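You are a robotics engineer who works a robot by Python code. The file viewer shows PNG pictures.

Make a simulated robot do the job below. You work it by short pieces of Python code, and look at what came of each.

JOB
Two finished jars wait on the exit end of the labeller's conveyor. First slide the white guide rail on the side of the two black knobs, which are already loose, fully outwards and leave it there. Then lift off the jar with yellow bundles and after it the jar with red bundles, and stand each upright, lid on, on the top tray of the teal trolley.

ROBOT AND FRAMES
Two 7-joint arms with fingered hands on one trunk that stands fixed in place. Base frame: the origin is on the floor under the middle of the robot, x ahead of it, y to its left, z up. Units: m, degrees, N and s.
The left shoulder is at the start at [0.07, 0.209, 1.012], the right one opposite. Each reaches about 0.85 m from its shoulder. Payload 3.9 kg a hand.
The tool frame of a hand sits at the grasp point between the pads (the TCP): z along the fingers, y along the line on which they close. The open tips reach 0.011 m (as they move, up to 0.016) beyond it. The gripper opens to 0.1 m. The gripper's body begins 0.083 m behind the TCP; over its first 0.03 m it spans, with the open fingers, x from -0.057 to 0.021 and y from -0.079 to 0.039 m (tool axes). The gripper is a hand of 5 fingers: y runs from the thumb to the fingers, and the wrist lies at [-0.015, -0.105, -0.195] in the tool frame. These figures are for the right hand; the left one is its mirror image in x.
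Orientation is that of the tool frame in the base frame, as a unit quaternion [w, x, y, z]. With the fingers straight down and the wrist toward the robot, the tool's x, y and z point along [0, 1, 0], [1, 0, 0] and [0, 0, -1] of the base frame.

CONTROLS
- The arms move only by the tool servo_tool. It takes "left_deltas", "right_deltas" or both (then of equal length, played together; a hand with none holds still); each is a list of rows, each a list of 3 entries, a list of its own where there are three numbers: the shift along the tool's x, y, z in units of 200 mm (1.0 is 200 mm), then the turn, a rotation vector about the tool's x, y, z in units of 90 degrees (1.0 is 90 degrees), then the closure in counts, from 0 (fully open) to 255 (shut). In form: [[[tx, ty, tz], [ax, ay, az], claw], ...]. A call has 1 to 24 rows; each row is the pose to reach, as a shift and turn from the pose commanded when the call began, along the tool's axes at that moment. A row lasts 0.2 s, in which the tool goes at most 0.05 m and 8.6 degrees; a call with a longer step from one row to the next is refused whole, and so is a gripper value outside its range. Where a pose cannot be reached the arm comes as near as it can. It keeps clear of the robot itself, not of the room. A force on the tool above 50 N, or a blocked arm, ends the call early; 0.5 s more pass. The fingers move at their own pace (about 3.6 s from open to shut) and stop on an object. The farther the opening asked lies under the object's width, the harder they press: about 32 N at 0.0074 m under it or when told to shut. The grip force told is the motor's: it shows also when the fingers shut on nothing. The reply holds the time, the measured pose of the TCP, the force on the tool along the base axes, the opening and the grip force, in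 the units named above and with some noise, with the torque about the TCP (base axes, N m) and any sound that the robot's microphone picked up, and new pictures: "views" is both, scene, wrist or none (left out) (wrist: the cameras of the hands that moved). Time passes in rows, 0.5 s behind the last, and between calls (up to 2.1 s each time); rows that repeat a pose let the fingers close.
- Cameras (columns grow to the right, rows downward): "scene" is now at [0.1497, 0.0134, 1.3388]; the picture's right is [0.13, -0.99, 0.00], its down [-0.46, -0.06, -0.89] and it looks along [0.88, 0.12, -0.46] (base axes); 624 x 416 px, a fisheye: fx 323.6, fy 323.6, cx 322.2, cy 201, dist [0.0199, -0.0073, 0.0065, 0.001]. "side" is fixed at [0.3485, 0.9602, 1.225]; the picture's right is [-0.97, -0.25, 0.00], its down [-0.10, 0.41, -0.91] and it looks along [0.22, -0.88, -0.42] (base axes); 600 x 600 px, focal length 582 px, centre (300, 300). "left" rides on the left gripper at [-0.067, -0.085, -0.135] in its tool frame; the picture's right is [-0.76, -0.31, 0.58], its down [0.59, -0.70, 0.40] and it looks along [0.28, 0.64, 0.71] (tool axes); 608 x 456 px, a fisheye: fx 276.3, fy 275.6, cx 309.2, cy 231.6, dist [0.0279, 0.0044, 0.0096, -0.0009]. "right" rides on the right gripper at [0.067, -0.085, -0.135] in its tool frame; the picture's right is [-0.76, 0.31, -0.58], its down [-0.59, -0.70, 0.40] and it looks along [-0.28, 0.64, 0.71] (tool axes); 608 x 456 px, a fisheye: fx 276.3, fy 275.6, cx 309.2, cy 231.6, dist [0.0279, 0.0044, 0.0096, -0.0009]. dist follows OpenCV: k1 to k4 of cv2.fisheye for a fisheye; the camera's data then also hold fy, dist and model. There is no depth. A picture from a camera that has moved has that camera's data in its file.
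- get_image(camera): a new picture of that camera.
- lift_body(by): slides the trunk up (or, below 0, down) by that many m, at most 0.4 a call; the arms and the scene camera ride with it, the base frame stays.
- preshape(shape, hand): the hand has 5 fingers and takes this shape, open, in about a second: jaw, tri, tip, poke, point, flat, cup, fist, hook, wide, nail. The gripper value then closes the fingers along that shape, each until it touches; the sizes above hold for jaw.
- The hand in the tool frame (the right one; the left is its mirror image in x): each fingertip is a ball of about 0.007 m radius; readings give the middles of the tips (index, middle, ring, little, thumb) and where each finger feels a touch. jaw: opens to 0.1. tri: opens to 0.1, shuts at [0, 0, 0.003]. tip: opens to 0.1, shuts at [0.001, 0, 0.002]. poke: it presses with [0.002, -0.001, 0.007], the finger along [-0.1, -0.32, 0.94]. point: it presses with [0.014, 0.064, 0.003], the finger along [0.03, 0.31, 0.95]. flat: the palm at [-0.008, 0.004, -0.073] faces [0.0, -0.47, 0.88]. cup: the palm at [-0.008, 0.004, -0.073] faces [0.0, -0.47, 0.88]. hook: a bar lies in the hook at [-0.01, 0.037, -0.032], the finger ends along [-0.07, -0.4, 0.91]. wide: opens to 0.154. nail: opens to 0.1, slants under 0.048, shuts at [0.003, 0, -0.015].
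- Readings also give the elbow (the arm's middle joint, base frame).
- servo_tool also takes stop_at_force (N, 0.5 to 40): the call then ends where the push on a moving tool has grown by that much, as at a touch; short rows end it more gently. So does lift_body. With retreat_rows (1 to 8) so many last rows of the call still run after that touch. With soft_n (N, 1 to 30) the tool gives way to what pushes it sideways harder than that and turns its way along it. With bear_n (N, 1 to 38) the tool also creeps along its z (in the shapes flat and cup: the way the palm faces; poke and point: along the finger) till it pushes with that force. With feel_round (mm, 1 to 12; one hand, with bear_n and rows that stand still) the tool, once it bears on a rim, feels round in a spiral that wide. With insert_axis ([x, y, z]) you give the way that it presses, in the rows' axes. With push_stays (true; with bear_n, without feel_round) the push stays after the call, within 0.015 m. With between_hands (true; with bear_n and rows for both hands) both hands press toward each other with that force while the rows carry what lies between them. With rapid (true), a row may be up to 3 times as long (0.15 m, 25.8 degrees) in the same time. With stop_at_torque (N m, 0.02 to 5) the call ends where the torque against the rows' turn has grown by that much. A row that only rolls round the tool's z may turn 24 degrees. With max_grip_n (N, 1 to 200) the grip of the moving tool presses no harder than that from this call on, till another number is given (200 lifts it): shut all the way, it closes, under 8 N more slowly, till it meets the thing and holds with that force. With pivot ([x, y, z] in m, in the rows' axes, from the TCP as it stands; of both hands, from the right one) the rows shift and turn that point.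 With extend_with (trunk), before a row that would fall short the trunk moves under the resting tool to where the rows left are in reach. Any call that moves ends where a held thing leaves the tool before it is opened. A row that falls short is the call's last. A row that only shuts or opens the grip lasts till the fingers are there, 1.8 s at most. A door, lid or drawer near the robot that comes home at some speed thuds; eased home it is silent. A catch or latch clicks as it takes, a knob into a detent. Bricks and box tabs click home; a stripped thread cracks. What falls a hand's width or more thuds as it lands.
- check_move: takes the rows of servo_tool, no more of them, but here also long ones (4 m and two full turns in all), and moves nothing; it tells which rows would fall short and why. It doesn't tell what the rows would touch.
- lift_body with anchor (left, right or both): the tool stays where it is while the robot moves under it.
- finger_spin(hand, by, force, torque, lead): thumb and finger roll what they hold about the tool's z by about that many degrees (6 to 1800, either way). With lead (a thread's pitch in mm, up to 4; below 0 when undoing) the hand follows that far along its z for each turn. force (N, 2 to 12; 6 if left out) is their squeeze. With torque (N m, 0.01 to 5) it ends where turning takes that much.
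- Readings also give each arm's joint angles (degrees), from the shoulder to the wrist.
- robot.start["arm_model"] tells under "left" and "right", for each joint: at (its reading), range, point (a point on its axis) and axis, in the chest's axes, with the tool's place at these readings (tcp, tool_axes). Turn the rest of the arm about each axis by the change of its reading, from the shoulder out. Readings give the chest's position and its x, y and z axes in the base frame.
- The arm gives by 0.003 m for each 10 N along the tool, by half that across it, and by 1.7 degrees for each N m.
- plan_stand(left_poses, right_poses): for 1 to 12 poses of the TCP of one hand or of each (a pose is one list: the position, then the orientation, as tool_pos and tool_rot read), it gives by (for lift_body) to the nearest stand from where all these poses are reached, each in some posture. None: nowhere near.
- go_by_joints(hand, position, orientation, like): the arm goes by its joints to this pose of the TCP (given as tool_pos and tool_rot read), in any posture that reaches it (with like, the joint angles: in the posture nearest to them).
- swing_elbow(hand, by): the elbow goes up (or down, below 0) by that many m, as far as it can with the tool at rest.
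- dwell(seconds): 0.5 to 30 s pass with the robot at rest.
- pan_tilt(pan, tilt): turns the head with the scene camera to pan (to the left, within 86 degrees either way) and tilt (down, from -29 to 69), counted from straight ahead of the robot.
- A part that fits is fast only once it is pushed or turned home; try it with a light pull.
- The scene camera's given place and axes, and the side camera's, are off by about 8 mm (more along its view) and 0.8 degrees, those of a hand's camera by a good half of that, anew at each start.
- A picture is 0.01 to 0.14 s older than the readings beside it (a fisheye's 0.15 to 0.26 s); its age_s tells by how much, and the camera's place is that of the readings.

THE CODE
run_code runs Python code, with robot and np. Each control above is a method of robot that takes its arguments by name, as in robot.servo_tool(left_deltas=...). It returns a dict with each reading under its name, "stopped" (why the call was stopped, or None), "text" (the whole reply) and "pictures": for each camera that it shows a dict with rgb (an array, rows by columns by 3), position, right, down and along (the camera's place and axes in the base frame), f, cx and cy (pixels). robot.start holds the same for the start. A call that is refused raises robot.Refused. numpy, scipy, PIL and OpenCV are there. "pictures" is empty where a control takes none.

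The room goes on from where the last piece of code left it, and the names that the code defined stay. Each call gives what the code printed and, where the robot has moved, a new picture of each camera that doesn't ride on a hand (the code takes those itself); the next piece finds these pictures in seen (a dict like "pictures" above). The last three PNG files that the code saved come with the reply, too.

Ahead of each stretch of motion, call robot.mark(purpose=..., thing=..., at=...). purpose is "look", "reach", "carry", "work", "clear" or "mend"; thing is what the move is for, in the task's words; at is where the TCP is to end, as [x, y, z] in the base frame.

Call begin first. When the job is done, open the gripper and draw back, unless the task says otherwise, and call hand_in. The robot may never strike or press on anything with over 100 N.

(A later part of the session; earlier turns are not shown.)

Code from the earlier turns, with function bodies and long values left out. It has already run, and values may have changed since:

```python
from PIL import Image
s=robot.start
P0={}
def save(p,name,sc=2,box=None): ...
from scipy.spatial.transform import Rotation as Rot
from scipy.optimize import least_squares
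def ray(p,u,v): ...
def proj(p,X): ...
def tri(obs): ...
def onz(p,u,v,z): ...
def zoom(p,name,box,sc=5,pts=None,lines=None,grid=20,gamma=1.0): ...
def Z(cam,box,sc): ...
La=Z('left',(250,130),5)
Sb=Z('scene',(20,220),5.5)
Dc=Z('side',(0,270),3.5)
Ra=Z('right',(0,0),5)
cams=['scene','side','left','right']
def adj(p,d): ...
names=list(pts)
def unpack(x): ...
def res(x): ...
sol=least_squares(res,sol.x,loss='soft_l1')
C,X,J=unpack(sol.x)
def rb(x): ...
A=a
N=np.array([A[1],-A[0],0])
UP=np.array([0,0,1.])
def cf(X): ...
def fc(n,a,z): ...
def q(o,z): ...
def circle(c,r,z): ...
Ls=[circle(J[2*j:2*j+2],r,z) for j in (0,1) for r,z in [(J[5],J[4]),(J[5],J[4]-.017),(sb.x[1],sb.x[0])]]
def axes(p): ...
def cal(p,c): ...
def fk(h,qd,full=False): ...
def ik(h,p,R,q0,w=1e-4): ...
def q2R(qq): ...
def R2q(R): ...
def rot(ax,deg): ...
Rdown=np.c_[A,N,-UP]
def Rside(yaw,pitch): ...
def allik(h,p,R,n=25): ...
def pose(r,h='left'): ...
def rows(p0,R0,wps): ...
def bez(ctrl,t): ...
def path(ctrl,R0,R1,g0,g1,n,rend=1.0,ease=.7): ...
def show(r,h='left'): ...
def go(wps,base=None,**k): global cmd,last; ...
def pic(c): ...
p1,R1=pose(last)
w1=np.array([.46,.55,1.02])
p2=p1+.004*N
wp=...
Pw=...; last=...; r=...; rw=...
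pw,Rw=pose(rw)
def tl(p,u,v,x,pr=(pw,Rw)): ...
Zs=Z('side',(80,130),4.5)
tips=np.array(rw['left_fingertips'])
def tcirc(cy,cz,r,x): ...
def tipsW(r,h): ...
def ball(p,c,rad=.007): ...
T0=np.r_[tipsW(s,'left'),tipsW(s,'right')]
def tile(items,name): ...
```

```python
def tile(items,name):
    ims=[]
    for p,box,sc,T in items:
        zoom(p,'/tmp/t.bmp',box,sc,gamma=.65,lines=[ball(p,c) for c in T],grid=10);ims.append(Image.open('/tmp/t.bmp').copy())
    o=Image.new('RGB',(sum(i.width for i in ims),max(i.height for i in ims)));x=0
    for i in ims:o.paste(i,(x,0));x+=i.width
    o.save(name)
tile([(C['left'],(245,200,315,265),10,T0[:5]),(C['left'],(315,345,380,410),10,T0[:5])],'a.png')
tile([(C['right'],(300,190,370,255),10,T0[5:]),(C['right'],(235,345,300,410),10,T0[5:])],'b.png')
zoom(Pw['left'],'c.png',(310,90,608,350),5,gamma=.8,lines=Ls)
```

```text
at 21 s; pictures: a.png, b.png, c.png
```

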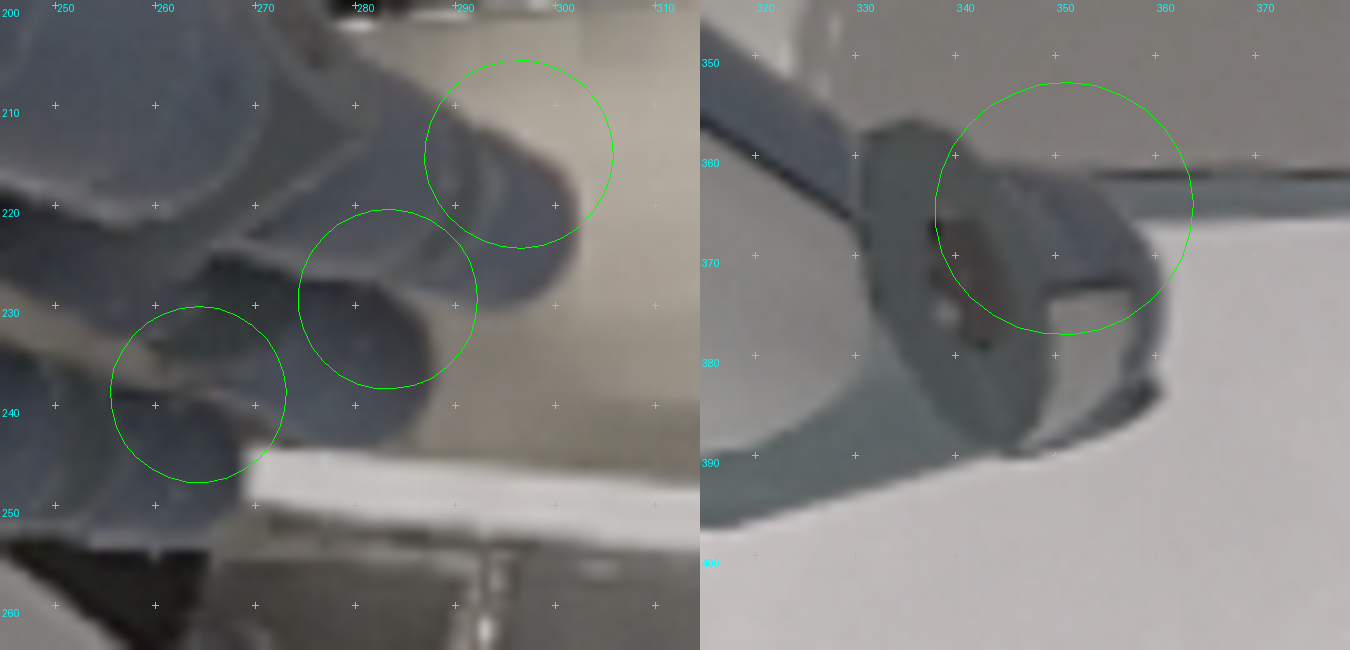

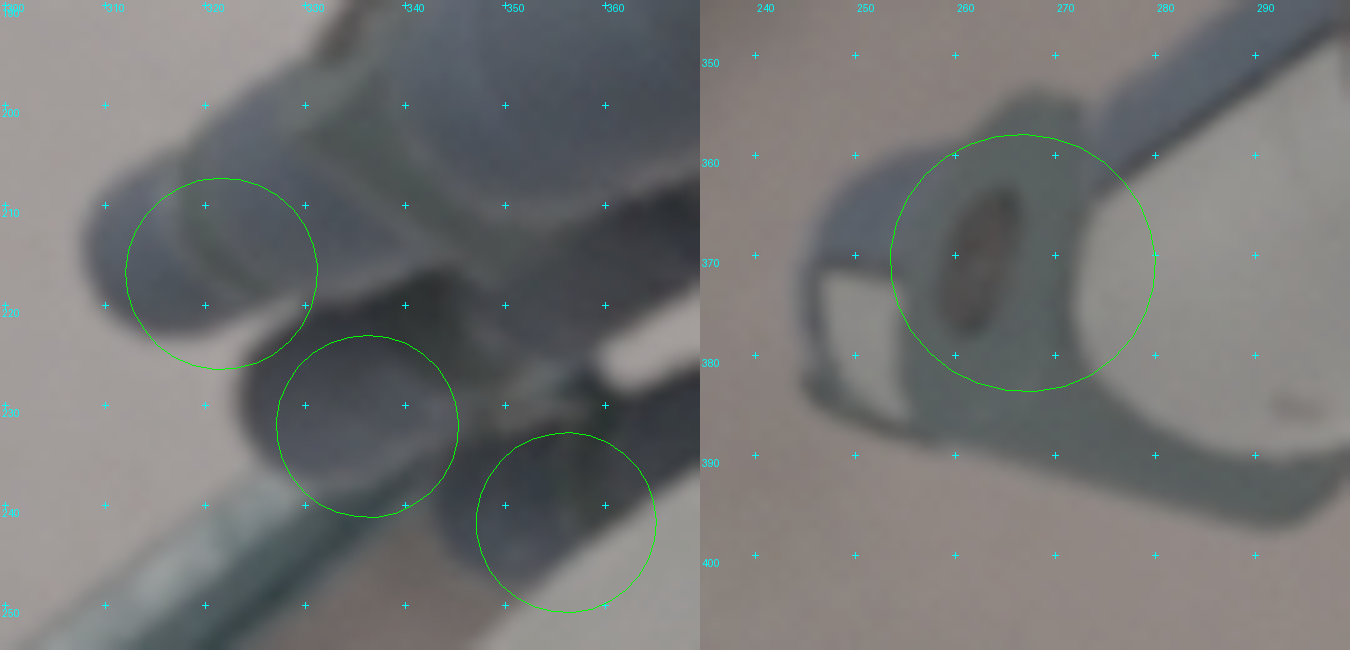

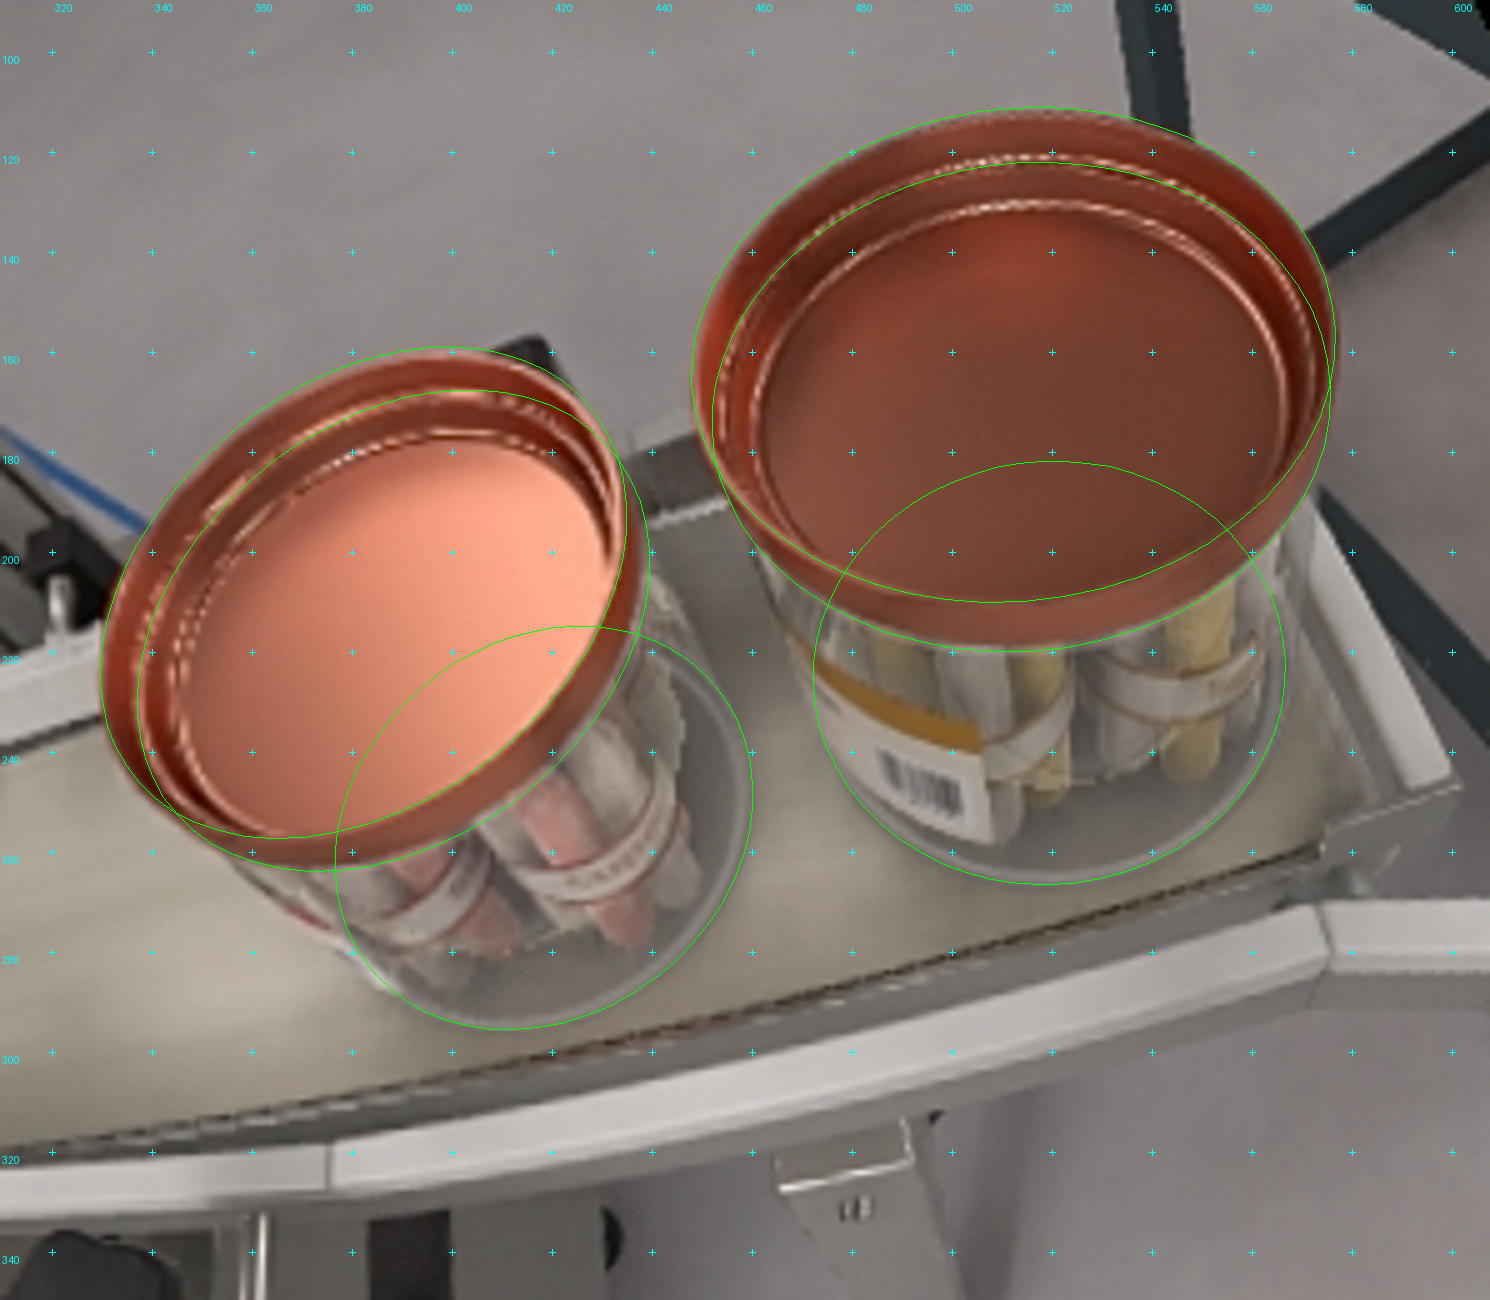

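```python
known=[(0,'left',293.2,221.3),(1,'left',278.8,235.7),(2,'left',259.8,246.7),(4,'left',348.7,373.5),
(5,'right',317.3,214),(6,'right',332.2,229.6),(7,'right',351.7,239),(9,'right',257,372),
(9,'side',331.8,154.3),(5,'side',267,156.3),(4,'side',478.3,161),(0,'side',360.3,171.3),
(5,'scene',353.8,210.5),(6,'scene',362,210.5),(7,'scene',370,206),(9,'scene',390,246.5),(4,'scene',22.5,262)]
def res2(x):
    C,X,J=unpack(x)
    return np.r_[res(x),np.concatenate([(proj(C[c],T0[i])[0]-[u,v])/1.0 for i,c,u,v in known])]
sol=least_squares(res2,sol.x,loss='soft_l1')
C,X,J=unpack(sol.x);W=dict(zip(names,X));CAL=dict(zip(cams,sol.x[:24].reshape(4,6)))
CALc={c:np.r_[axes(P0[c]).T@CAL[c][:3],axes(P0[c]).T@CAL[c][3:]] for c in cams}
print(CAL,J,np.std(sol.fun));print(np.round(sol.fun[-34:],1))
sb=least_squares(rb,[.78,.067]);print(sb.x)
O=np.array([J[0],J[1],0]);A=np.r_[J[2:4]-J[:2],0];A/=np.linalg.norm(A);N=np.array([A[1],-A[0],0])
for n in names: print(n,W[n],cf(W[n]))
print('red',cf([J[2],J[3],0]))
print('sensor',[cf(tri([(C[c],u,v) for c,u,v in o])[0]) for o in ([La(808,97),Sb(915,205)],[La(808,97),Ra2] if 0 else [La(808,97),Ra(795,335)],[La(672,90),Dc(155,528)])])
print('rail touch',cf(np.array([0.5326,0.6747,0.8413])+.0053*np.array([.9778,-.2094,0])))
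Pw={c:pic(c) for c in cams}
for nm,xy,x in [('thumb IP',(1378,770),.008),('thumb MCP',(1297,597),0.0),('th in1',(1175,465),0),('th in2',(1205,545),0),('th in3',(1240,625),0),('th in4',(1290,700),0),('th in5',(1338,785),0),('th in6',(1420,845),0),('th out',(1348,540),0),
 ('mid PIP',(600,502),.019),('ring PIP',(650,567),.035),('lit PIP',(748,602),.053),('ring tip',(535,755),.0273),('lit tip',(565,690),.046),('lit MCP',(930,465),.047),('palm edge',(1000,510),.052),('palm edge',(1150,475),.052),('palm edge',(1350,390),.047),('lit under',(850,572),.048)]:
    print(nm,tl(Pw['side'],*Zs(*xy)[1:],x))
```

```text
{'scene': array([ 0.0045,  0.0055, -0.0064,  0.0067,  0.0055, -0.0027]), 'side': array([ 0.0036, -0.0006,  0.0028, -0.0011, -0.0015, -0.0009]), 'left': array([ 0.0041, -0.0036,  0.0016, -0.0021,  0.0049, -0.0033]), 'right': array([ 0.0068, -0.0029, -0.0039, -0.0058,  0.0008, -0.0069])} [0.5732 0.3629 0.6018 0.5195 0.9145 0.0699] 1.3832947962093503
[-0.1  0.2  1.2  0.1  1.2 -1.4 -1.8  0.9 -1.1  0.1 -0.7  0.2  0.2  0.6
  1.2 -0.3 -0.2 -9.4 -0.  -9.4  0.2  2.2 -9.6 -6.8 -0.5  0.3  0.   0.2
  0.3  0.3 -0.6 -0.2  0.5  0.3]
[0.7829 0.0682]
j1 [0.5146 0.5739 0.8549] [-0.0955  0.1971  0.8549]
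j2 [0.4756 0.3564 0.8552] [-0.0949 -0.0239  0.8552]
j3 [0.4571 0.323  0.8591] [-0.1071 -0.0601  0.8591]
tip [0.4323 0.3107 0.8669] [-0.1293 -0.0766  0.8669]
start [0.5579 0.7732 0.8695] [-0.0886  0.4009  0.8695]
knob1 [0.4511 0.6187 0.9086] [-0.1659  0.2297  0.9086]
rod1end [0.4268 0.6233 0.8307] [-0.1908  0.2299  0.8307]
rod1rail [0.5187 0.6075 0.8299] [-0.0974  0.2309  0.8299]
rod2end [0.4599 0.7425 0.8371] [-0.1796  0.3531  0.8371]
legA [0.4769 0.4896 0.7509] [-0.1175  0.1074  0.7509]
legB [0.4692 0.4526 0.7505] [-0.1184  0.0696  0.7505]
bolt [0.4696 0.4725 0.7241] [-0.1216  0.0892  0.7241]
axle [0.4741 0.3258 0.7566] [-0.0909 -0.0543  0.7566]
farend [0.633  0.2766 0.8613] [ 0.0743 -0.0742  0.8613]
foot [0.4861 0.4633 0.0049] [-0.1037  0.0831  0.0049]
T_fl [ 1.071  -0.0086  0.7717] [ 0.5563 -0.2764  0.7717]
T_nl [ 0.5132 -0.0415  0.7749] [ 0.0133 -0.4087  0.7749]
T_fr [ 1.138  -0.9342  0.7665] [ 0.788  -1.175   0.7665]
T_fr_b [ 1.1394 -0.9433  0.7076] [ 0.7911 -1.1837  0.7076]
cord [ 0.6345 -0.4943  0.719 ] [ 0.2139 -0.8324  0.719 ]
cloth1 [ 0.7785 -0.5632  0.7163] [ 0.3679 -0.8744  0.7163]
cloth2 [ 0.64   -0.5495  0.7144] [ 0.2291 -0.8857  0.7144]
ang [ 0.5763 -0.3514  0.7486] [ 0.131  -0.7022  0.7486]
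corner [5.1318 2.8367 0.2275] [4.0416 3.2504 0.2275]
red [0.     0.1592 0.    ]
sensor [array([0.13  , 0.1112, 0.8473]), array([0.1313, 0.1119, 0.8462]), array([0.1599, 0.1804, 0.8321])]
rail touch [-0.0905  0.2993  0.8413]
thumb IP [ 0.008  -0.0643 -0.0247]
thumb MCP [ 0.     -0.0453 -0.0512]
th in1 [ 0.     -0.0203 -0.0713]
th in2 [ 0.     -0.0279 -0.058 ]
th in3 [ 0.     -0.0366 -0.0445]
th in4 [ 0.     -0.0479 -0.032 ]
th in5 [ 0.     -0.0595 -0.0172]
th in6 [ 0.     -0.0765 -0.0078]
th out [ 0.     -0.0518 -0.0627]
mid PIP [ 0.019   0.0728 -0.0564]
ring PIP [ 0.035   0.0619 -0.0528]
lit PIP [ 0.053   0.0447 -0.0566]
ring tip [ 0.0273  0.0787 -0.0132]
lit tip [ 0.046   0.0721 -0.0344]
lit MCP [ 0.047   0.0204 -0.0805]
palm edge [ 0.052   0.0091 -0.0769]
palm edge [ 0.052  -0.0121 -0.0858]
palm edge [ 0.047  -0.0393 -0.1019]
lit under [ 0.048   0.0301 -0.062 ]
at 21 s; pictures: none, as the robot has not moved
```

```python
known[8]=(9,'side',331.8,144.3);known[9]=(5,'side',267,146.3);known[11]=(2,'side',360.3,171.3)
sol=least_squares(res2,sol.x,loss='soft_l1')
C,X,J=unpack(sol.x);W=dict(zip(names,X));CAL=dict(zip(cams,sol.x[:24].reshape(4,6)))
CALc={c:np.r_[axes(P0[c]).T@CAL[c][:3],axes(P0[c]).T@CAL[c][3:]] for c in cams}
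O=np.array([J[0],J[1],0]);print(J,np.round(sol.fun[-34:],1))
def seg(a,b,ra,rb_,n=5): return [(np.array(a)+(np.array(b)-np.array(a))*t,ra+(rb_-ra)*t) for t in np.linspace(0,1,n)]
H={}
H['thumb']=seg((-.003,-.034,-.088),(-.002,-.040,-.066),.015,.0145)+seg((0,-.0453,-.0512),(0,-.0643,-.026),.0105,.008)+seg((0,-.0643,-.026),(.001,-.0843,-.0117),.008,.007)
for nm,x,m,pp,tp in [('index',-.007,(.032,-.082),(.071,-.060),(.0825,-.02)),('middle',.011,(.033,-.082),(.0728,-.0564),(.0827,-.0151)),('ring',.028,(.028,-.081),(.062,-.053),(.082,-.0183)),('little',.046,(.020,-.0805),(.045,-.057),(.073,-.039))]:
    H[nm]=seg((x,*m),(x,*pp),.009,.008)+seg((x,*pp),(x,*tp),.008,.007)
H['palm']=sum([seg((x,.014,-.083),(x*.8+.003,-.045,-.112),.014,.015) for x in (-.008,.009,.026,.043)],[])
ax7=np.array([0,.6,.8]);wr=np.array([.015,-.105,-.195])
H['wrist']=[(wr+ax7*.07,.036),(wr+ax7*.04,.038),(wr,.055)]
H['cam']=[(np.array([-.067,-.088,-.14]),.025)]
HN=[k for k in H for _ in H[k]];HP=np.array([c for k in H for c,_ in H[k]]);HR=np.array([r_ for k in H for _,r_ in H[k]])
def dcyl(P,c,r,z0,z1):
    a=np.hypot(P[:,0]-c[0],P[:,1]-c[1])-r;b=np.maximum(z0-P[:,2],P[:,2]-z1)
    return np.where((a>0)&(b>0),np.hypot(a,b),np.maximum(a,b))
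def dwall(P,a,b,h,z0,z1):
    a=np.array(a[:2]);b=np.array(b[:2]);t=np.clip((P[:,:2]-a)@(b-a)/((b-a)@(b-a)),0,1)
    d=np.linalg.norm(P[:,:2]-a-np.outer(t,b-a),axis=1)-h;e=np.maximum(z0-P[:,2],P[:,2]-z1)
    return np.where((d>0)&(e>0),np.hypot(d,e),np.maximum(d,e))
def djar(P,c,zb): return np.minimum(dcyl(P,c,.0682,zb,zb+.12),dcyl(P,c,.07,zb+.119,zb+.1345))
JY=np.r_[J[:2],.78];JR=np.r_[J[2:4],.78]
rl=[fc(-.108,.42,0),fc(-.121,.197,0),fc(-.121,-.024,0),fc(-.133,-.06,0),fc(-.156,-.08,0)]
OBS={'Y':lambda P:djar(P,JY,JY[2]),'R':lambda P:djar(P,JR,JR[2]),
'near':lambda P:np.min([dwall(P,rl[i],rl[i+1],.005,.82,.857) for i in range(4)],0),
'far':lambda P:dwall(P,fc(.075,-.076,0),fc(.075,.35,0),.005,.81,.861),
'knob':lambda P:dcyl(P,fc(-.166,.23,0),.028,.7,.912),
'belt':lambda P:dwall(P,fc(0,-.02,0),fc(0,1,0),.085,.7,.80),
'trayL':lambda P:dwall(P,W['T_nl']+[0,.01,0],W['T_fl']+[0,.01,0],.013,.7,.775),
'trayN':lambda P:dwall(P,W['T_nl'],[.575,-.97],.003,.7,.775)}
def clear(wps):
    out={}
    for i,(p,R,g) in enumerate(wps):
        P=HP@R.T+p
        for k,f in OBS.items():
            d=f(P)-HR;j=d.argmin()
            if k not in out or d[j]<out[k][0]: out[k]=(round(float(d[j]),4),HN[j],i)
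    return {k:v for k,v in out.items() if v[0]<.06}
def gpose(jar,yaw,pitch,cy,cz,h):
    R=Rside(yaw,pitch);zh=Rside(yaw,0)[:,2];return np.array(jar)+[0,0,h]-cy*R[:,1]-cz*zh,R
for pitch in (10,16,22,28):
  for cy,cz in [(.007,.008),(.007,.012)]:
    p,R=gpose(JY,30,pitch,cy,cz,.093);P=HP@R.T+p;d=OBS['Y'](P)-HR
    print(pitch,cy,cz,{k:round(float(min(x for x,n in zip(d,HN) if n==k)),4) for k in H},clear([(p,R,0)]))
```

```text
[0.5732 0.3635 0.6015 0.5201 0.9129 0.0699] [-0.3 -0.1  1.1 -0.1  1.  -1.6 -1.5  1.3 -0.9 -0.1 -0.6  0.1  0.4  0.5
  0.9 -0.1 -0.1 -0.6  0.  -0.5 -0.1 -0.4 -0.2  1.  -0.5  0.1  0.  -0.
  0.3  0.1 -0.7 -0.3  0.7  0. ]
10 0.007 0.008 {'thumb': -0.0007, 'index': 0.0048, 'middle': 0.0045, 'ring': 0.0049, 'little': 0.0053, 'palm': 0.005, 'wrist': 0.0587, 'cam': 0.0813} {'Y': (-0.0007, 'thumb', 0), 'near': (0.0199, 'middle', 0), 'far': (0.0226, 'thumb', 0), 'belt': (0.0275, 'little', 0)}
10 0.007 0.012 {'thumb': 0.002, 'index': 0.0062, 'middle': 0.0058, 'ring': 0.0069, 'little': 0.0087, 'palm': 0.0089, 'wrist': 0.0623, 'cam': 0.0842} {'Y': (0.002, 'thumb', 0), 'near': (0.0174, 'middle', 0), 'far': (0.0258, 'thumb', 0), 'belt': (0.0275, 'little', 0)}
16 0.007 0.008 {'thumb': -0.0014, 'index': 0.0044, 'middle': 0.0047, 'ring': 0.006, 'little': 0.0082, 'palm': 0.0019, 'wrist': 0.0557, 'cam': 0.081} {'Y': (-0.0014, 'thumb', 0), 'near': (0.0218, 'ring', 0), 'far': (0.023, 'thumb', 0), 'belt': (0.0326, 'little', 0)}
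16 0.007 0.012 {'thumb': 0.0013, 'index': 0.0058, 'middle': 0.0061, 'ring': 0.0081, 'little': 0.0116, 'palm': 0.0059, 'wrist': 0.0593, 'cam': 0.0836} {'Y': (0.0013, 'thumb', 0), 'near': (0.0188, 'ring', 0), 'far': (0.0262, 'thumb', 0), 'belt': (0.0329, 'little', 0)}
22 0.007 0.008 {'thumb': -0.0025, 'index': 0.004, 'middle': 0.0049, 'ring': 0.007, 'little': 0.0106, 'palm': -0.0017, 'wrist': 0.0528, 'cam': 0.0814} {'Y': (-0.0025, 'thumb', 0), 'R': (0.0589, 'index', 0), 'near': (0.0195, 'little', 0), 'far': (0.0234, 'thumb', 0), 'belt': (0.0382, 'little', 0)}
22 0.007 0.012 {'thumb': 0.0002, 'index': 0.0053, 'middle': 0.0063, 'ring': 0.0091, 'little': 0.014, 'palm': 0.0022, 'wrist': 0.0564, 'cam': 0.0837} {'Y': (0.0002, 'thumb', 0), 'near': (0.0164, 'little', 0), 'far': (0.0265, 'thumb', 0), 'belt': (0.0386, 'little', 0)}
28 0.007 0.008 {'thumb': -0.0055, 'index': 0.0014, 'middle': 0.005, 'ring': 0.0077, 'little': 0.0123, 'palm': -0.0049, 'wrist': 0.0492, 'cam': 0.0826} {'Y': (-0.0055, 'thumb', 0), 'R': (0.0572, 'index', 0), 'near': (0.0175, 'little', 0), 'far': (0.0237, 'thumb', 0), 'belt': (0.0441, 'little', 0)}
28 0.007 0.012 {'thumb': -0.0027, 'index': 0.0048, 'middle': 0.0064, 'ring': 0.01, 'little': 0.0158, 'palm': -0.0013, 'wrist': 0.0527, 'cam': 0.0845} {'Y': (-0.0027, 'thumb', 0), 'near': (0.0144, 'little', 0), 'far': (0.0267, 'thumb', 0), 'belt': (0.0446, 'little', 0)}
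at 21 s; pictures: none, as the robot has not moved
```

```python
YAW,PIT=26,16
JY[2]=JR[2]=.779
gY,RY=gpose(JY,YAW,PIT,.008,.010,.093)
zh=Rside(YAW,0)[:,2]
preY=gY-.035*zh+[0,0,.06]
cmd=pose(last)
wp=path([cmd[0],[.49,.46,1.05],preY-.025*zh+[0,0,.09],preY],cmd[1],RY,0,0,21,rend=.9,ease=.45)
wp2=path([preY,gY-.018*zh+[0,0,.006],gY],RY,RY,0,0,3)
print(np.degrees(Rot.from_matrix(cmd[1].T@RY).magnitude()))
print(clear(wp));print(clear(path([preY,gY-.018*zh+[0,0,.006],gY],RY,RY,0,0,12)[:-3]))
ck=robot.check_move(left_deltas=rows(*cmd,wp+wp2));print(ck)
x=np.array(last['left_joint angles'])
for p,R,g in wp+wp2:
    x,e=ik('left',p,R,x);P=fk('left',x,True)[2];print(np.round(x),round(e,3),P[3],P[5])
```

```text
115.97598212031465
{'Y': (0.023, 'middle', 20), 'near': (0.0345, 'little', 20)}
{'Y': (0.0052, 'thumb', 8), 'near': (0.0064, 'little', 4), 'far': (0.037, 'thumb', 8), 'belt': (0.036, 'little', 8)}
{'stopped': None, 'text': 'left hand would fall short: row 4, 5, 6, 7, 8, 9, 10, 11, 12, 13, 14, 15, 16, 17, 18, 19, 20, 21, 22, 23, 24 (row 4: joint 1, 7 at its end (1 is at the shoulder); short by 0.012 m and 5.0 degrees; another posture of the arm reaches the last pose; with extend_with the robot looks for a place from which the rows are in reach)\nleft fingertips at the last pose, as now bent (base frame): [[0.516, 0.418, 0.884], [0.516, 0.419, 0.866], [0.509, 0.415, 0.85], [0.49, 0.396, 0.839], [0.594, 0.271, 0.874]]', 'left hand would fall short': 'row 4, 5, 6, 7, 8, 9, 10, 11, 12, 13, 14, 15, 16, 17, 18, 19, 20, 21, 22, 23, 24 (row 4: joint 1, 7 at its end (1 is at the shoulder); short by 0.012 m and 5.0 degrees; another posture of the arm reaches the last pose; with extend_with the robot looks for a place from which the rows are in reach)', 'left fingertips at the last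 pose, as now bent (base frame)': [[0.516, 0.418, 0.884], [0.516, 0.419, 0.866], [0.509, 0.415, 0.85], [0.49, 0.396, 0.839], [0.594, 0.271, 0.874]], 'pictures': {}}
[139. 101.  79. 101.  48.  99. 164.] 0.0 [0.0556 0.4974 0.9865] [0.3199 0.5251 1.1957]
[140. 102.  78. 105.  47.  97. 170.] 0.0 [0.052  0.4967 0.9813] [0.3162 0.5124 1.1918]
[168. 107.  56. 108.  35. 103. 172.] 0.0 [0.073  0.4918 0.948 ] [0.3126 0.497  1.1867]
[170. 110.  56. 111.  34. 104. 172.] 0.099 [0.0723 0.4881 0.9332] [0.3012 0.4938 1.182 ]
[170. 114.  58. 114.  33. 104. 172.] 0.214 [0.0688 0.4833 0.9176] [0.2883 0.4909 1.1747]
[170. 118.  59. 117.  33. 103. 172.] 0.336 [0.0646 0.4757 0.8979] [0.2744 0.487  1.1629]
[170. 124.  60. 122.  33. 100. 172.] 0.462 [0.0593 0.4625 0.871 ] [0.2589 0.482  1.1433]
[170. 134.  61. 128.  33.  94. 172.] 0.586 [0.0518 0.4346 0.8299] [0.2413 0.4741 1.1073]
[170. 147.  59. 134.  35.  83. 172.] 0.694 [0.0444 0.3875 0.784 ] [0.2282 0.4604 1.0584]
[170. 147.  59. 132.  39.  79. 172.] 0.803 [0.0447 0.3873 0.7839] [0.234  0.4683 1.0521]
[170. 147.  57. 129.  47.  72. 172.] 0.918 [0.0455 0.3868 0.7834] [0.248  0.4826 1.0368]
[170. 147.   7. 144. 164. -85. 130.] 0.439 [0.0565 0.3693 0.7699] [0.3133 0.2545 0.9576]
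[170. 147.   5. 144. 164. -87. 137.] 0.4 [0.0565 0.3685 0.7694] [0.3133 0.2472 0.9529]
[170. 147.   3. 144. 164. -90. 144.] 0.379 [0.0565 0.3676 0.7688] [0.3132 0.2396 0.9479]
[170. 147.   1. 144. 164. -94. 152.] 0.375 [0.0564 0.3666 0.7682] [0.3126 0.2317 0.9428]
[170. 147.  -1. 144. 164. -96. 159.] 0.386 [0.0563 0.3658 0.7676] [0.3132 0.2251 0.9367]
[170. 147.  -2. 143. 164. -99. 166.] 0.405 [0.0562 0.365  0.7671] [0.3151 0.2203 0.9296]
[ 170.  147.   -4.  142.  164. -101.  172.] 0.428 [0.0561 0.3644 0.7667] [0.3175 0.2164 0.9221]
[ 170.  147.   -4.  141.  164. -101.  172.] 0.424 [0.056  0.3642 0.7666] [0.3201 0.2164 0.9177]
[ 170.  147.   -5.  140.  164. -100.  172.] 0.417 [0.056  0.364  0.7665] [0.3227 0.2167 0.9133]
[ 170.  147.   -5.  140.  164. -100.  172.] 0.41 [0.056  0.364  0.7665] [0.3252 0.2175 0.9094]
[170. 147.  -5. 136. 164. -98. 172.] 0.393 [0.056  0.3638 0.7664] [0.335  0.2224 0.895 ]
[170. 147.  -5. 133. 164. -95. 172.] 0.392 [0.056  0.3639 0.7664] [0.346  0.2314 0.8791]
[170. 147.  -4. 131. 164. -92. 172.] 0.404 [0.056  0.3642 0.7666] [0.3508 0.2376 0.8736]
at 21 s; pictures: scene, side
```

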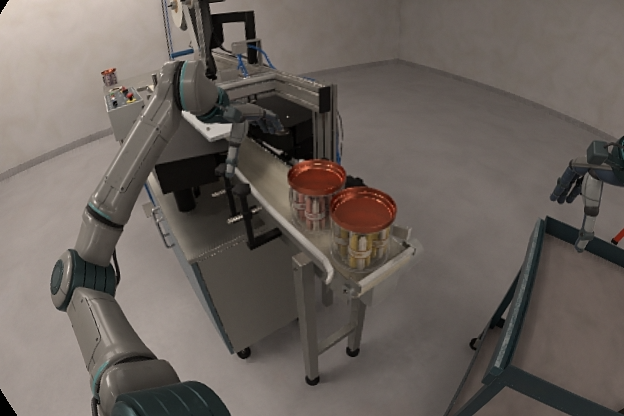

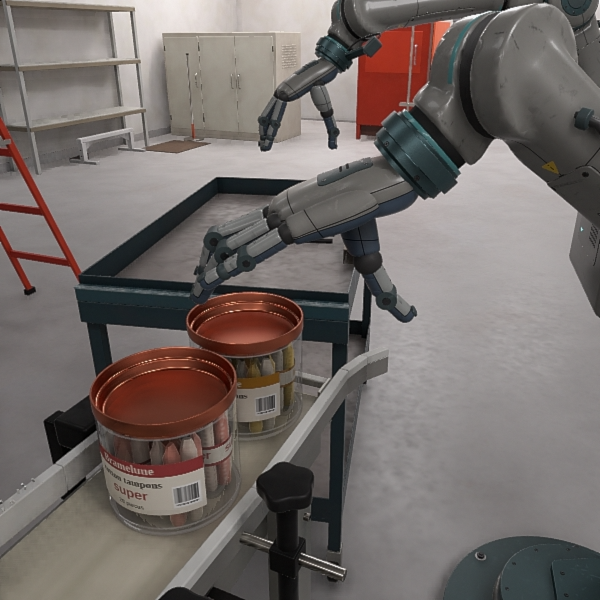

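```python
q0=np.array(last['left_joint angles'])
preY=gY-.035*zh+[0,0,.085]
for seed in ([100,60,65,128,-35,140,-43],[120,55,42,128,-15,130,-25],[135,38,20,128,5,120,-5],[142,15,5,128,30,95,20]):
    x,e=ik('left',preY,RY,np.array(seed,float));print('target',np.round(x),e,fk('left',x,True)[2][3])
    tr=[fk('left',q0+(x-q0)*t)+(0,) for t in np.linspace(0,1,21)]
    print(clear(tr));print(np.array([t[0] for t in tr])[::4])
    print('turn',sum(np.degrees(Rot.from_matrix(tr[i][1].T@tr[i+1][1]).magnitude()) for i in range(20)))
```

```text
target [126.  53.  49. 125. -33. 162. -50.] 5.3142267050869286e-05 [0.2355 0.425  1.1087]
{'Y': (0.0099, 'little', 13), 'R': (0.0301, 'ring', 9), 'near': (0.0536, 'little', 17)}
[[0.4559 0.5495 1.0208]
 [0.4614 0.5366 0.9992]
 [0.4788 0.5148 1.006 ]
 [0.507  0.4682 1.0121]
 [0.5306 0.4031 0.9967]
 [0.5362 0.3366 0.957 ]]
turn 249.32107005436922
target [136.  46.  38. 125. -11. 146. -31.] 2.0906072062839507e-05 [0.234  0.4037 1.1481]
{'Y': (-0.0075, 'little', 14), 'R': (0.0376, 'middle', 8), 'near': (0.0491, 'little', 17)}
[[0.4559 0.5495 1.0208]
 [0.4739 0.5178 1.001 ]
 [0.4954 0.4861 1.0017]
 [0.5203 0.4401 1.0034]
 [0.5373 0.3847 0.9891]
 [0.5362 0.3365 0.957 ]]
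turn 249.97552861799724
target [146.  34.  26. 125.  13. 128. -10.] 1.2360509493861299e-05 [0.2297 0.3603 1.1986]
{'Y': (-0.0142, 'little', 14), 'near': (0.0454, 'little', 18)}
[[0.4559 0.5495 1.0208]
 [0.4897 0.4932 1.0064]
 [0.5158 0.4461 1.002 ]
 [0.5362 0.399  0.9968]
 [0.5447 0.3575 0.9806]
 [0.5362 0.3365 0.957 ]]
turn 251.24262068644722
target [154.  13.  14. 125.  41. 102.  13.] 1.765146262361802e-05 [0.218  0.267  1.2525]
{'Y': (-0.0141, 'middle', 12), 'near': (0.041, 'little', 18)}
[[0.4559 0.5495 1.0208]
 [0.5125 0.4571 1.0176]
 [0.5439 0.384  1.0063]
 [0.5573 0.3338 0.987 ]
 [0.5545 0.3158 0.9647]
 [0.5362 0.3365 0.957 ]]
turn 253.84539121720792
at 21 s; pictures: none, as the robot has not moved
```

```python
for back,up in [(.05,.13),(.06,.15),(.04,.16)]:
  preY=gY-back*zh+[0,0,up]
  for seed in ([120,55,42,128,-15,130,-25],[135,38,20,128,5,120,-5]):
    x,e=ik('left',preY,RY,np.array(seed,float));print(back,up,'target',np.round(x),round(e,4),fk('left',x,True)[2][3])
    tr=[fk('left',q0+(x-q0)*t)+(0,) for t in np.linspace(0,1,41)]
    print(clear(tr),'lowest',min(((HP@R.T+p)[:,2]-HR).min() for p,R,_ in tr))
```

```text
0.05 0.13 target [145.  46.  38. 127.  -7. 148. -36.] 0.0 [0.212  0.4031 1.1717]
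{'Y': (0.026, 'little', 29)} lowest 0.9378199701467518
0.05 0.13 target [154.  35.  27. 127.  16. 129. -16.] 0.0 [0.2004 0.3622 1.2188]
{'Y': (0.0196, 'ring', 29)} lowest 0.9311276905710305
0.06 0.15 target [149.  45.  38. 128.  -5. 149. -38.] 0.0 [0.2008 0.4016 1.1827]
{'Y': (0.0416, 'ring', 26)} lowest 0.9542532477064429
0.06 0.15 target [158.  35.  28. 128.  18. 130. -18.] 0.0 [0.1861 0.3622 1.2271]
{'Y': (0.0363, 'ring', 28)} lowest 0.9485911738967959
0.04 0.16 target [147.  47.  40. 125.  -6. 147. -40.] 0.0 [0.2031 0.4057 1.1761]
{'Y': (0.0467, 'ring', 26)} lowest 0.9601535724094341
0.04 0.16 target [157.  35.  28. 125.  18. 128. -20.] 0.0 [0.1881 0.365  1.2241]
{'Y': (0.0417, 'little', 30)} lowest 0.9551602237364607
at 21 s; pictures: none, as the robot has not moved
```

```python
preY=gY-.045*zh+[0,0,.165]
x,e=ik('left',preY,RY,np.array([140,45,36,128,-2,138,-25.]));print(x)
robot.mark(purpose="reach",thing="jar with yellow bundles",at=[float(v) for v in gY])
last=r=robot.go_by_joints(hand='left',position=[float(v) for v in preY],orientation=R2q(RY),like=[float(v) for v in x]);show(r)
cmd=(preY,RY) if not r['stopped'] else pose(r)
def jarL(c,zb=None):
    zb=c[2] if zb is None else zb
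    return [circle(c,.07,zb+.134),circle(c,.07,zb+.119),circle(c,.068,zb+.002)]
Ls=jarL(JY)+jarL(JR)
Pd={c:pic(c) for c in cams}
zoom(Pd['left'],'a.png',(0,0,608,456),2.3,lines=Ls,grid=0,gamma=.75)
```

```text
[151.7452  43.4109  35.694  125.2489   2.433  141.2353 -34.0305]
t 25.0 stop None | pos [0.5286 0.3327 1.0374] cf [-0.0383 -0.0382  1.0374] z [ 0.8651  0.421  -0.2727] y [-0.4388  0.8986 -0.0046]
left_tool_pos: [0.5286, 0.3327, 1.0374]
left_tool_rot: [0.588, -0.181, 0.777, 0.134]
left_contact_force: [-0.5, 1.1, -0.1]
left_moment: [0.01, 0.01, 0.06]
left_width: 0.1538
left_grasp_force: 0.1
left_shape: wide
left_fingertips: [[-0.0067, 0.0825, -0.02], [0.0113, 0.0844, -0.0161], [0.0287, 0.0835, -0.0194], [0.0469, 0.0763, -0.0431], [-0.0001, -0.0847, -0.0137]]
left_joint angles: [153.0, 42.3, 34.3, 125.4, 5.3, 139.0, -31.5]
left_elbow: [0.1928, 0.3902, 1.2018]
chest position: [0.0001, -0.0002, 1.0112]
at 25 s; pictures: scene, side, a.png
```

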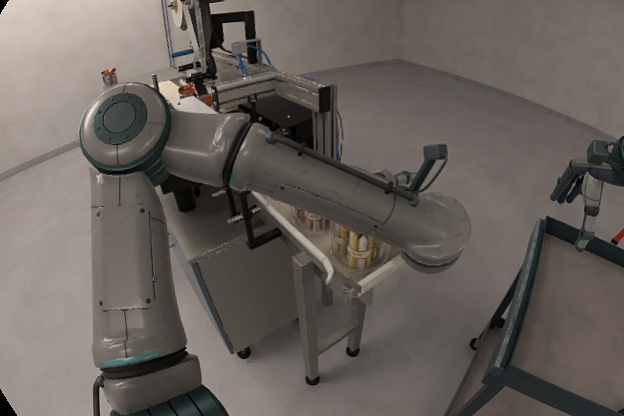

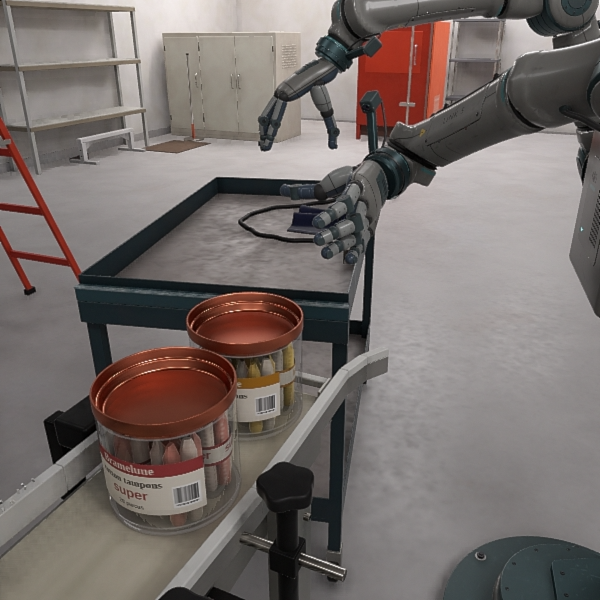

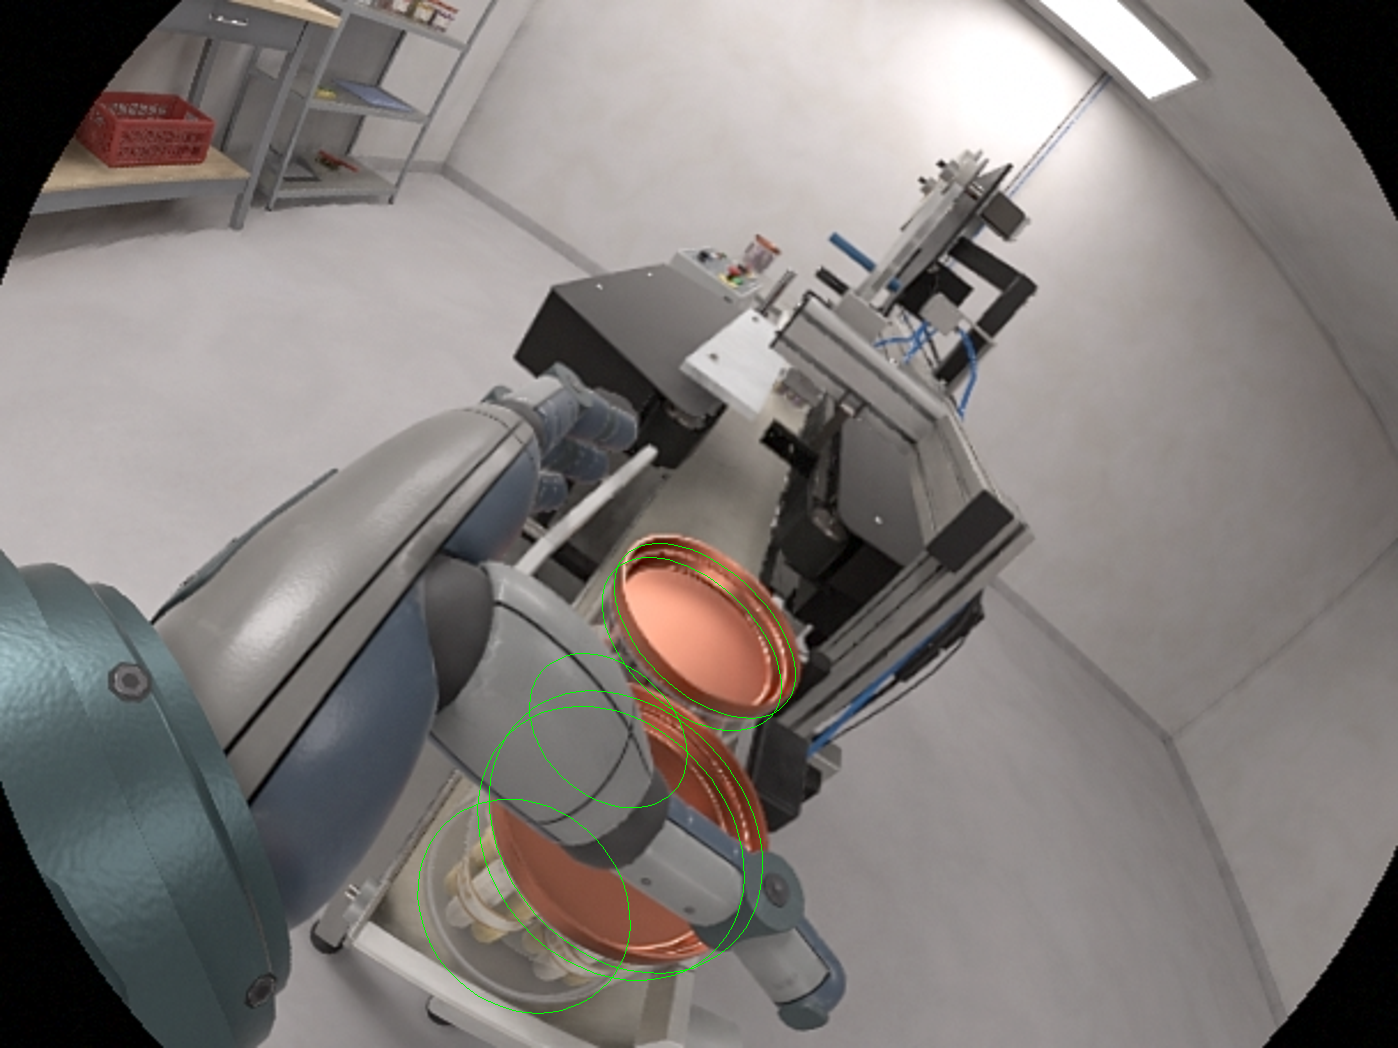

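```python
JY[2]=JR[2]=.780
gY,RY=gpose(JY,YAW,PIT,.008,.010,.093);yh=RY[:,1]
p1=gY-.012*zh-.002*yh+[0,0,.002]
wp=path([cmd[0],gY-.022*zh-.004*yh+[0,0,.08],gY-.020*zh-.004*yh+[0,0,.02],p1],RY,RY,0,0,10)
print(clear(wp))
ck=robot.check_move(left_deltas=rows(*cmd,wp+[(gY+.005*zh,RY,0)]));print(ck['text'])
if 'every row' in ck['text']:
    r=go(wp)
    Pe={c:pic(c) for c in cams}
    zoom(Pe['left'],'a.png',(0,0,608,456),2.3,lines=Ls,grid=0,gamma=.75)
    zoom(Pe['right'],'b.png',(0,0,220,220),5,lines=Ls[:3],grid=0,gamma=.75)
    zoom(Pe['side'],'c.png',(160,230,420,450),5,lines=Ls[:3],grid=0,gamma=.75)
```

```text
{'Y': (0.0065, 'index', 7), 'near': (0.0107, 'little', 6), 'far': (0.0411, 'thumb', 9), 'belt': (0.0358, 'little', 9)}
every row is in reach
left fingertips at the last pose, as now bent (base frame): [[0.521, 0.42, 0.885], [0.519, 0.422, 0.867], [0.512, 0.418, 0.851], [0.49, 0.399, 0.84], [0.597, 0.272, 0.877]]
t 27.5 stop None | pos [0.5581 0.3435 0.8757] cf [-0.0112 -0.0223  0.8757] z [ 0.8645  0.4225 -0.2724] y [-0.4398  0.8981 -0.0031]
left_tool_pos: [0.5581, 0.3435, 0.8757]
left_tool_rot: [0.588, -0.181, 0.777, 0.135]
left_contact_force: [-0.1, -0.3, 0.1]
left_moment: [-0.01, 0.02, 0.0]
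left_width: 0.1538
left_grasp_force: 0.1
left_shape: wide
left_fingertips: [[-0.0067, 0.0825, -0.02], [0.0113, 0.0844, -0.0161], [0.0287, 0.0835, -0.0194], [0.0469, 0.0763, -0.0431], [-0.0001, -0.0847, -0.0137]]
left_joint angles: [125.0, 39.5, 33.0, 117.6, -5.3, 135.1, -11.6]
left_elbow: [0.2737, 0.3782, 1.1248]
left joints allow a turn about the tool's z of: [140.0, -170.0]
chest position: [-0.0003, -0.0007, 1.013]
at 27 s; pictures: scene, side, a.png, b.png, c.png
```

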